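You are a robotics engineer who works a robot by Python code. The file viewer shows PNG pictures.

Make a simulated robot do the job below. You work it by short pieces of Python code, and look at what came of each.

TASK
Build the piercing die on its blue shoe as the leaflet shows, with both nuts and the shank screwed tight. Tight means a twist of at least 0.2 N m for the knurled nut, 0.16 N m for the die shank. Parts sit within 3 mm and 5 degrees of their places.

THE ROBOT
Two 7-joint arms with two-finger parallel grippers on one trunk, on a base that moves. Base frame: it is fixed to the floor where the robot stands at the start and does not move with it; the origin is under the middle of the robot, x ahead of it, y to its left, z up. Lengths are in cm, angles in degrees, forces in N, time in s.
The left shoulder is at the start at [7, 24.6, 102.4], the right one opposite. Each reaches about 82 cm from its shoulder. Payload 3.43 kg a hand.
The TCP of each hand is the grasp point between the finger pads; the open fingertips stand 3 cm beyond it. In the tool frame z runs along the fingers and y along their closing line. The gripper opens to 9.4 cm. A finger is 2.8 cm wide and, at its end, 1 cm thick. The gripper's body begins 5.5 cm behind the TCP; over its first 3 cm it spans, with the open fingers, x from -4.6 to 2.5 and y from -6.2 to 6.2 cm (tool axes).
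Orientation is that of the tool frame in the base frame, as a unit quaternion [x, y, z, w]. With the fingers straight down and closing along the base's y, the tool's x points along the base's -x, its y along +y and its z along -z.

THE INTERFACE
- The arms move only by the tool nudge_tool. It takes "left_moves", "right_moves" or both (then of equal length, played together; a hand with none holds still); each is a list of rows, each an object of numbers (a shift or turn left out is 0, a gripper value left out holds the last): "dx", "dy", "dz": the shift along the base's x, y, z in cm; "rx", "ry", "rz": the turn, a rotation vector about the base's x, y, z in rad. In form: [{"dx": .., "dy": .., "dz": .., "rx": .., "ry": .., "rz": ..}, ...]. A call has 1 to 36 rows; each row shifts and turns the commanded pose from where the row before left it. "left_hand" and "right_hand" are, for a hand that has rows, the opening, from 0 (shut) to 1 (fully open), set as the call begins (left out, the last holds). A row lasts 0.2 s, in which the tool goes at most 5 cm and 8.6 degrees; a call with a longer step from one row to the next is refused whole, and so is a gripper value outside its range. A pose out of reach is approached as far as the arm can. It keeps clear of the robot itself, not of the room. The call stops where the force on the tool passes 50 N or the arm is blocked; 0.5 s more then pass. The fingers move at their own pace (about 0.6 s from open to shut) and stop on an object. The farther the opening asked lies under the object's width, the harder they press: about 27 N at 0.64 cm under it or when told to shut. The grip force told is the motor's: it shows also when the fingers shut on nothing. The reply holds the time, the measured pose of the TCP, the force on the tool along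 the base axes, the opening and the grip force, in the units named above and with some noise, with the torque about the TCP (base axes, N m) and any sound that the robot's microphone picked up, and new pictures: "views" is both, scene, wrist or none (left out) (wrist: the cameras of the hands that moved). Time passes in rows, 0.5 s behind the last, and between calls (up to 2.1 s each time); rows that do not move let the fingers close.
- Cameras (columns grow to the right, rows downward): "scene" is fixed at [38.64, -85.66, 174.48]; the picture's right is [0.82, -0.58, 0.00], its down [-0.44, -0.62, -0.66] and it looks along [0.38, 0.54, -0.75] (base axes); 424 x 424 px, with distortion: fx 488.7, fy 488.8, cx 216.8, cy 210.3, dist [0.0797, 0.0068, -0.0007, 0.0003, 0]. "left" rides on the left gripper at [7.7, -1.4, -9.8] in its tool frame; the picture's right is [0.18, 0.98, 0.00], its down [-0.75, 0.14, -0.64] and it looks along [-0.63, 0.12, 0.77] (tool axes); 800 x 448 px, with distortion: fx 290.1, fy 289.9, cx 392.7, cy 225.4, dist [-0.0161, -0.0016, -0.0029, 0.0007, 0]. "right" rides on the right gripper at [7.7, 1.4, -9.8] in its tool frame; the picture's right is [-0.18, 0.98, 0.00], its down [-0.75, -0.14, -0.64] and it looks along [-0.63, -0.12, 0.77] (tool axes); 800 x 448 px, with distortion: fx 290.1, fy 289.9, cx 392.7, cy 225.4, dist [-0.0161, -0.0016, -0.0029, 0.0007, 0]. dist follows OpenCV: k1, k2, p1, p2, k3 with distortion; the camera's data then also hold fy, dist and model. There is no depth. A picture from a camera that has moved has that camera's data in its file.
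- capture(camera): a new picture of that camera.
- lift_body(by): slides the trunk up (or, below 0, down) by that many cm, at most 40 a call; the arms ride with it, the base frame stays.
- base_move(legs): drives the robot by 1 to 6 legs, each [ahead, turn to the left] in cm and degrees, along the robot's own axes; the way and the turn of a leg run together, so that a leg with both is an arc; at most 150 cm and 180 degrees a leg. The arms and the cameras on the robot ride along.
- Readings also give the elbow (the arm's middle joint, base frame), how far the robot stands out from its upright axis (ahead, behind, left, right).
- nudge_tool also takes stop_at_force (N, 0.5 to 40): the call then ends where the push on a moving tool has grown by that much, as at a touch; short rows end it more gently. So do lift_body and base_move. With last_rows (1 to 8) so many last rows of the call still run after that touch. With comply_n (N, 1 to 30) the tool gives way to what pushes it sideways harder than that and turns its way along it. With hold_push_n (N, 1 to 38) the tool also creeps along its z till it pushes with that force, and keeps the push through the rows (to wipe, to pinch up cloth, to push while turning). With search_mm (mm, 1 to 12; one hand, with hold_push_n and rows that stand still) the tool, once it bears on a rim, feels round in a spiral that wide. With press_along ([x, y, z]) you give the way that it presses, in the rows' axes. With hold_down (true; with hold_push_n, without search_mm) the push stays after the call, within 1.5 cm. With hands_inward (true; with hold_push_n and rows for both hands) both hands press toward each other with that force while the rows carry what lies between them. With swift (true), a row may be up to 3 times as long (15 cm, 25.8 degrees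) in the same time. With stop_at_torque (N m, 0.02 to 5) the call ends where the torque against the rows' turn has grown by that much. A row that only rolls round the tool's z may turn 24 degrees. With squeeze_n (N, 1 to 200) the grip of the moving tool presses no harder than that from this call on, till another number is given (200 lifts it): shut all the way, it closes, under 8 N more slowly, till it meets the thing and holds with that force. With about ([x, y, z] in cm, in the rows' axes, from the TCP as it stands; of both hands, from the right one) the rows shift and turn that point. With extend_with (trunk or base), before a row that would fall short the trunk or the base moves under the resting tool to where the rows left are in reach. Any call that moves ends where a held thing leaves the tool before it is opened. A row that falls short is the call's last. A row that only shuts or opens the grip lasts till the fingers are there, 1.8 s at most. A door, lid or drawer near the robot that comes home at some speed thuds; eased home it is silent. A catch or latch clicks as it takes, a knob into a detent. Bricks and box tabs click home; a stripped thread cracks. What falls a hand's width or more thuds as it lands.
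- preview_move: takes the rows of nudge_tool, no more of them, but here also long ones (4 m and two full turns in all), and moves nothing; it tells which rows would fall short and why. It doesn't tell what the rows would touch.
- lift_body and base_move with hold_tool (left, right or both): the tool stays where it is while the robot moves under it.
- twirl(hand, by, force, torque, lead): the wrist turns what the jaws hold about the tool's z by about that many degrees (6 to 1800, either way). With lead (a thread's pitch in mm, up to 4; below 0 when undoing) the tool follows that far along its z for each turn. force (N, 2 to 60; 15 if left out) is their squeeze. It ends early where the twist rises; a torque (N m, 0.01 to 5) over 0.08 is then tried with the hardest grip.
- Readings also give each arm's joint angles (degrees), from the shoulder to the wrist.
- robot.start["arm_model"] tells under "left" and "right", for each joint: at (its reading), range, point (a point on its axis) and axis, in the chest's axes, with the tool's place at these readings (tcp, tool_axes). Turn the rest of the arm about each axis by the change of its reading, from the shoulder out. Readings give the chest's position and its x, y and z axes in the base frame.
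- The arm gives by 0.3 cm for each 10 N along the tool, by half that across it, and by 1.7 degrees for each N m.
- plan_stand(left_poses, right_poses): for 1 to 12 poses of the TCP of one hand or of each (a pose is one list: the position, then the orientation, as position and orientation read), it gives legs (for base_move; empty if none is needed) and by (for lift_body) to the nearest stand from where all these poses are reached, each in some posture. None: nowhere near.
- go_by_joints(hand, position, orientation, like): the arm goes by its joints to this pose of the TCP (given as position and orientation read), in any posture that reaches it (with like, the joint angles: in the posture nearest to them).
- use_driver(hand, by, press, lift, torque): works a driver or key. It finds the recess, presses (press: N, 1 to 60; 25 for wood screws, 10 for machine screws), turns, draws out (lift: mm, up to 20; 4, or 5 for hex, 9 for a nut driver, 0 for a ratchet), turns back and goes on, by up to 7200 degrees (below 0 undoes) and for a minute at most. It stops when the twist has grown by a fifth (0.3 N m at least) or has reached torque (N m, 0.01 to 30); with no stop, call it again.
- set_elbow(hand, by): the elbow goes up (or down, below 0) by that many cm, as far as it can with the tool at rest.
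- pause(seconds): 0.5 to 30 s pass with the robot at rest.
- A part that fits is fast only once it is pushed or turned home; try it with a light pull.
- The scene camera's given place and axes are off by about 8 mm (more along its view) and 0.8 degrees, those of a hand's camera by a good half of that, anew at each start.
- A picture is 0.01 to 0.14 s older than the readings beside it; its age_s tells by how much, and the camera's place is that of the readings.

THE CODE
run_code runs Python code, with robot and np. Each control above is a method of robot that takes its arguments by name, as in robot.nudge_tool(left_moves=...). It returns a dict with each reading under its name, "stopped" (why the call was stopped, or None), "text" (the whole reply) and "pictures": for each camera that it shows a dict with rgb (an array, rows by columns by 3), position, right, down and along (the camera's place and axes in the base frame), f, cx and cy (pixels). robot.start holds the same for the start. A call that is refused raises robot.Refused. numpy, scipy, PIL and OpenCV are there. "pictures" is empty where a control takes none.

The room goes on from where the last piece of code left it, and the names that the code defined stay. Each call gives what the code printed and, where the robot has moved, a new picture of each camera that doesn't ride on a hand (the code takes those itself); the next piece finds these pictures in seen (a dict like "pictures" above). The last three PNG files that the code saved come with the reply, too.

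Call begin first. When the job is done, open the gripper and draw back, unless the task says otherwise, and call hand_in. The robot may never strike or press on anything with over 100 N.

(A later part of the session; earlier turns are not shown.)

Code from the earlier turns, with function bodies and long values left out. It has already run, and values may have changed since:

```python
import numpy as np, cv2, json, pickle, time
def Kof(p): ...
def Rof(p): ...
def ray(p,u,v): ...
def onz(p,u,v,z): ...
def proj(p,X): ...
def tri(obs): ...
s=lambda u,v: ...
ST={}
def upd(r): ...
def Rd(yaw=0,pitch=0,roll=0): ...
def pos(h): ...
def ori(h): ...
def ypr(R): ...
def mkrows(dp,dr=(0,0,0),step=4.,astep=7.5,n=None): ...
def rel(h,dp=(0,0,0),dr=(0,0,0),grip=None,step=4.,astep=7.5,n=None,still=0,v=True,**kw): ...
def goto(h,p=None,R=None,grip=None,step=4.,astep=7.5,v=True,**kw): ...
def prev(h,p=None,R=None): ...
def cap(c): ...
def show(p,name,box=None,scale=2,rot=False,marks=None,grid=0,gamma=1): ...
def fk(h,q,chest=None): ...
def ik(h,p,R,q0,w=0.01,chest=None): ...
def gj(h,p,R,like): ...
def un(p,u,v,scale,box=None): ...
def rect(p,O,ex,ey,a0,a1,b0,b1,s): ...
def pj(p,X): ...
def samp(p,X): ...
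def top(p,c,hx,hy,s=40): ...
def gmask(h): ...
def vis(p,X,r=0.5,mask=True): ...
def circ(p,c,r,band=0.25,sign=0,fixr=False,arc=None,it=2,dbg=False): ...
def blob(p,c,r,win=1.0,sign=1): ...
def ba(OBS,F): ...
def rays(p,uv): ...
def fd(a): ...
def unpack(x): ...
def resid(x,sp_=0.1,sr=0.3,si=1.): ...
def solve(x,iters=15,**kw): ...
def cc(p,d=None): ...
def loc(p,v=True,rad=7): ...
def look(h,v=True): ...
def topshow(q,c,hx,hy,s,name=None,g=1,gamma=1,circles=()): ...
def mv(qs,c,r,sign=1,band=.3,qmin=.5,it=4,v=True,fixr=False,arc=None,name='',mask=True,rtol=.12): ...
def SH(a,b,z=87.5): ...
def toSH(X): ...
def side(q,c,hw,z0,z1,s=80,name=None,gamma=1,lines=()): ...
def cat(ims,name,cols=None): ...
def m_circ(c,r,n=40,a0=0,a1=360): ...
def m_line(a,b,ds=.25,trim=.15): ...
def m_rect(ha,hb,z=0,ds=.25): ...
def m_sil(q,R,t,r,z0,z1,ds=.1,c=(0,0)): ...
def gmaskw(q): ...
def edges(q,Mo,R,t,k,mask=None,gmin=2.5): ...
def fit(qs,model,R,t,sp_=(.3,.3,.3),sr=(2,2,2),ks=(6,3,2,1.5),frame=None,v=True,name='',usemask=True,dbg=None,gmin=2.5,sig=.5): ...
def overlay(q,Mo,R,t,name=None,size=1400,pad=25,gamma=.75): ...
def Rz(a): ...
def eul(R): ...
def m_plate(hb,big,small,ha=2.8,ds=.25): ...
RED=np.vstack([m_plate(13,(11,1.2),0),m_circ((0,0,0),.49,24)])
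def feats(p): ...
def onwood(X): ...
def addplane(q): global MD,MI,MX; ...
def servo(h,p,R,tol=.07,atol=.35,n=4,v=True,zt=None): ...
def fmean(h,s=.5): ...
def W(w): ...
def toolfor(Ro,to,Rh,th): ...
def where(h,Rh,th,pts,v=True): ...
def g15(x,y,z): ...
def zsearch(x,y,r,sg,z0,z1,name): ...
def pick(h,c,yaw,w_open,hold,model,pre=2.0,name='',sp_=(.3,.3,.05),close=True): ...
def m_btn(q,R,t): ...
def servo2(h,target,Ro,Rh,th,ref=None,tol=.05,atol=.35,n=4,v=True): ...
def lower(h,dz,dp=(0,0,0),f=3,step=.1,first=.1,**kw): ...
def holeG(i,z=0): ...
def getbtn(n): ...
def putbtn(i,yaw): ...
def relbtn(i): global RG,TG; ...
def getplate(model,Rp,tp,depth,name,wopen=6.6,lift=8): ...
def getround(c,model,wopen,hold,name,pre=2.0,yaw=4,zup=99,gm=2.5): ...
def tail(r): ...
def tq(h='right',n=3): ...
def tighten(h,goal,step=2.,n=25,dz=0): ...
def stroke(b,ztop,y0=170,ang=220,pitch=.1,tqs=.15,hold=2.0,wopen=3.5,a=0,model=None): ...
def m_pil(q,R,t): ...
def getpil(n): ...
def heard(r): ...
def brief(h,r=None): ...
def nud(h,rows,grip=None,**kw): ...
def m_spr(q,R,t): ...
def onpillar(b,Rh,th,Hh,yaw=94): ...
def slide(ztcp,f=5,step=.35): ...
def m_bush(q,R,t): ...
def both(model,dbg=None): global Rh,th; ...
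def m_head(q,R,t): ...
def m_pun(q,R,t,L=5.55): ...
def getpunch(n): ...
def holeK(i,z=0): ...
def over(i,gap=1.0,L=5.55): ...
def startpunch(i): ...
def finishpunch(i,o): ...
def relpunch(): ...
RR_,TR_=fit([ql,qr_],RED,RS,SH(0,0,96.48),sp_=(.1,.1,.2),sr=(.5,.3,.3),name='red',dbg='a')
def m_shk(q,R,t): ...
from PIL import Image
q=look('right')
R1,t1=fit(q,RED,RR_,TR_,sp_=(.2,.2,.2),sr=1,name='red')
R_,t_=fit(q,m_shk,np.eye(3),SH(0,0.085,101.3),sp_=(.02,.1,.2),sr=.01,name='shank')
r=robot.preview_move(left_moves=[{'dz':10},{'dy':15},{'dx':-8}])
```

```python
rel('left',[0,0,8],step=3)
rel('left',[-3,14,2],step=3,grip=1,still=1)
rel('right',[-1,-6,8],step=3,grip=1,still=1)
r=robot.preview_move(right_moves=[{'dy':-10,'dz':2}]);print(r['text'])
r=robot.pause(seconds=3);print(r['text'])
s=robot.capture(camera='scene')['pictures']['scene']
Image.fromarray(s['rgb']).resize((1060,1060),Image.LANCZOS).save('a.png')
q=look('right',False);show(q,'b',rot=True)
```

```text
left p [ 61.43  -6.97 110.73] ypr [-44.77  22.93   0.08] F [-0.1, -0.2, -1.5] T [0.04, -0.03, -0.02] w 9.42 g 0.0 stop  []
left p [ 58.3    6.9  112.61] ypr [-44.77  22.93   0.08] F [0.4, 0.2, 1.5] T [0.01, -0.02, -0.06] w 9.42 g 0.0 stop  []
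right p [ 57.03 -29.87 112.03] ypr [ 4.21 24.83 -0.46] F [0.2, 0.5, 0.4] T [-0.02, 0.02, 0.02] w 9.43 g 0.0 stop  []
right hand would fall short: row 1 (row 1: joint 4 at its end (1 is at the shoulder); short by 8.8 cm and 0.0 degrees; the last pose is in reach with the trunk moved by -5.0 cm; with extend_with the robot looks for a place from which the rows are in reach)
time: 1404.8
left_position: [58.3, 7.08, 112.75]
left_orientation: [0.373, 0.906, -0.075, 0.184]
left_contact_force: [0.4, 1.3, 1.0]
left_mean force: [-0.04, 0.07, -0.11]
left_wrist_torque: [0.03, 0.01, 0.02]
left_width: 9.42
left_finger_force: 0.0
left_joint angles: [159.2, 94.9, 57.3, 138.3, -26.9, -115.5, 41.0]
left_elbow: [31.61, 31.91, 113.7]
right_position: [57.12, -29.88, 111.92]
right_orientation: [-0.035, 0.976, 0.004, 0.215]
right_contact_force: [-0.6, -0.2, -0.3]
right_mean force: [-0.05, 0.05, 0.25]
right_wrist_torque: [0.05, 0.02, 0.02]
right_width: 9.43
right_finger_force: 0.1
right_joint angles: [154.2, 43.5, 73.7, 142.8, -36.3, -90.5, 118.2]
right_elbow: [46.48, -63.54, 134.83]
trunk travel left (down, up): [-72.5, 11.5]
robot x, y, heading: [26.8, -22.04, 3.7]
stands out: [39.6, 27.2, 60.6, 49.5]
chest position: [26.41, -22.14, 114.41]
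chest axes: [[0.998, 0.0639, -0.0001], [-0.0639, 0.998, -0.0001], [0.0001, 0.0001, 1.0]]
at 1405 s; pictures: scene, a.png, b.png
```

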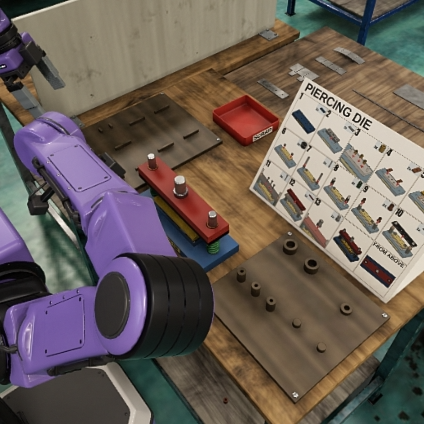

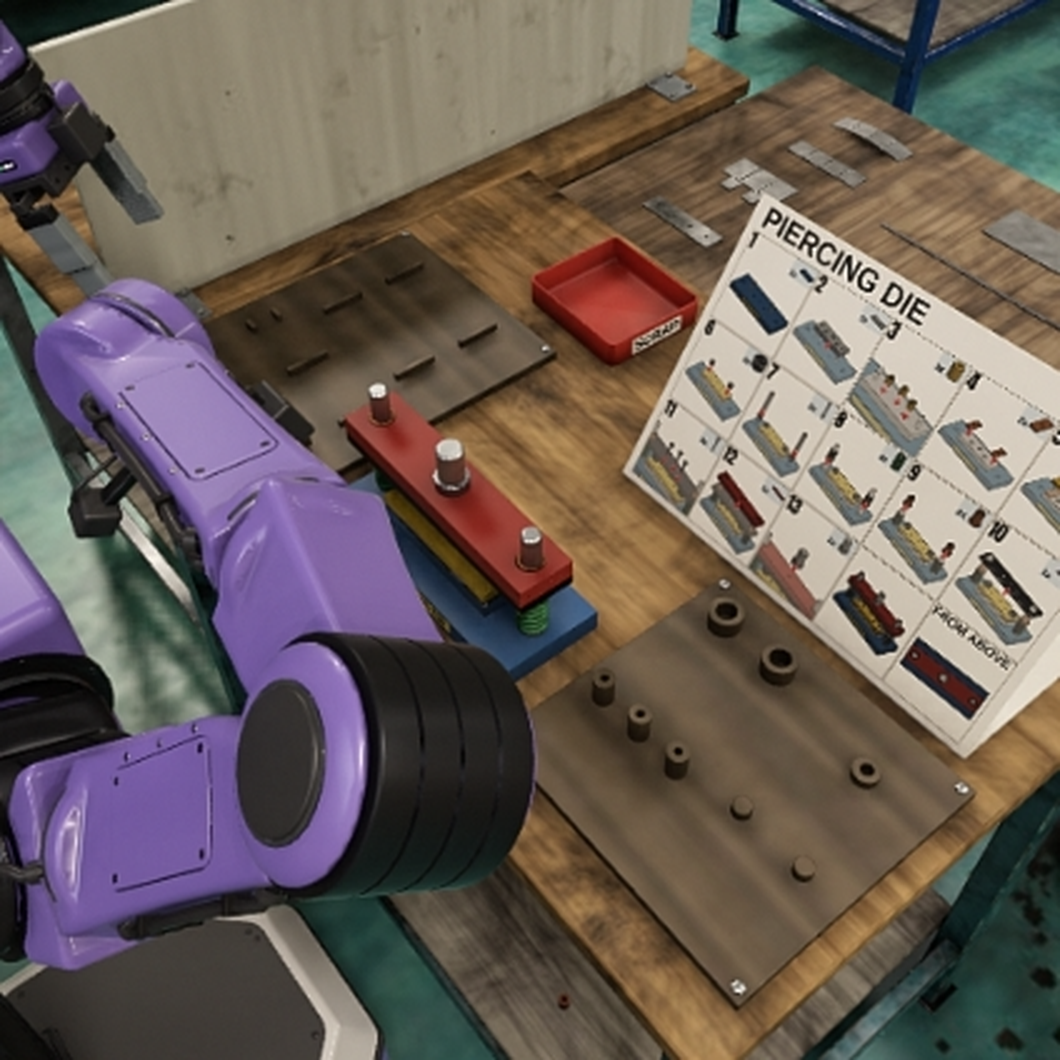

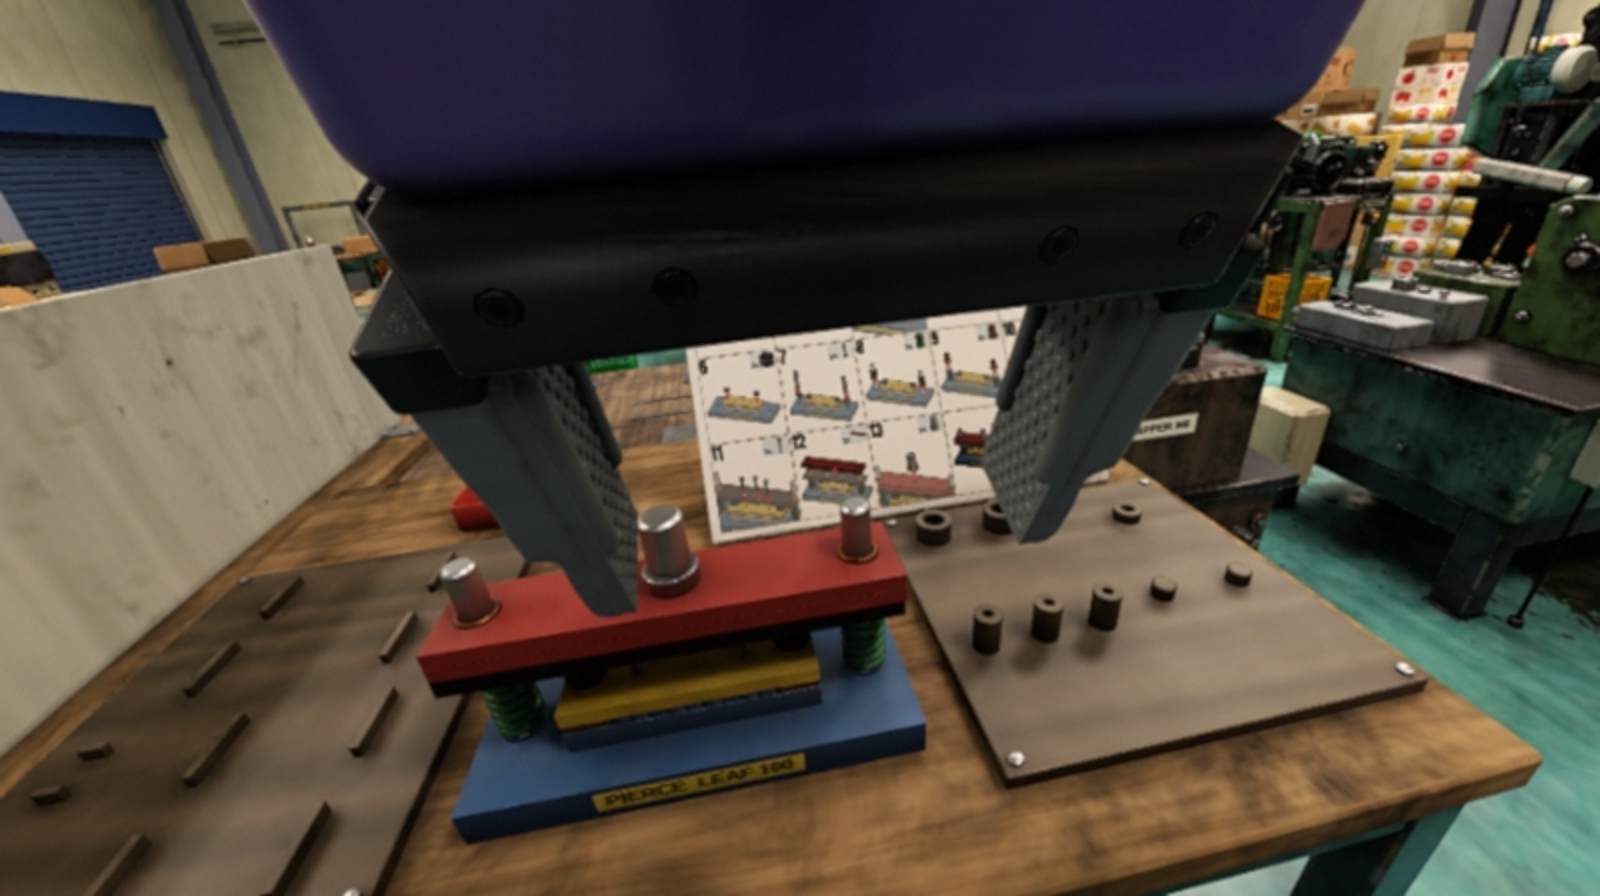

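```python
s0=robot.start['pictures']['scene']['rgb']
Image.fromarray(np.hstack([s0,s['rgb']])).resize((1908,954),Image.LANCZOS).save('a.png')
```

```text
at 1405 s; pictures: a.png
```

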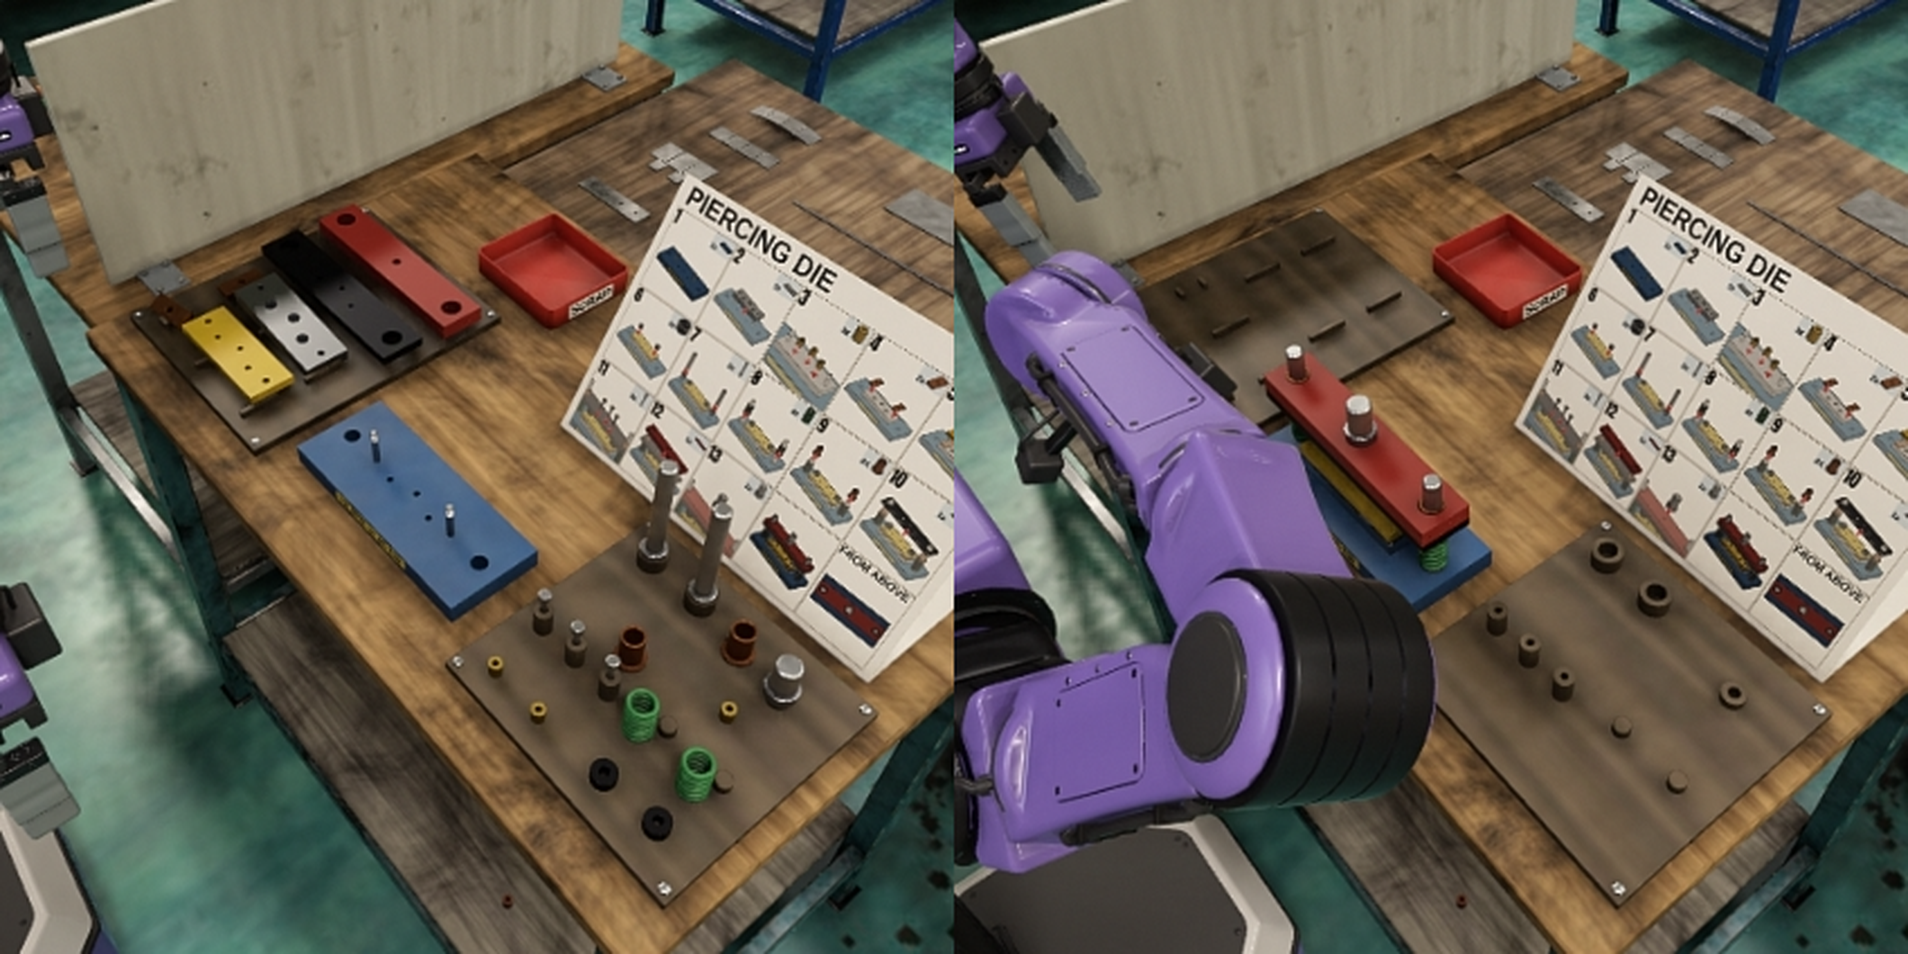

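Request:
hand_in()

```text
Handed in.
```

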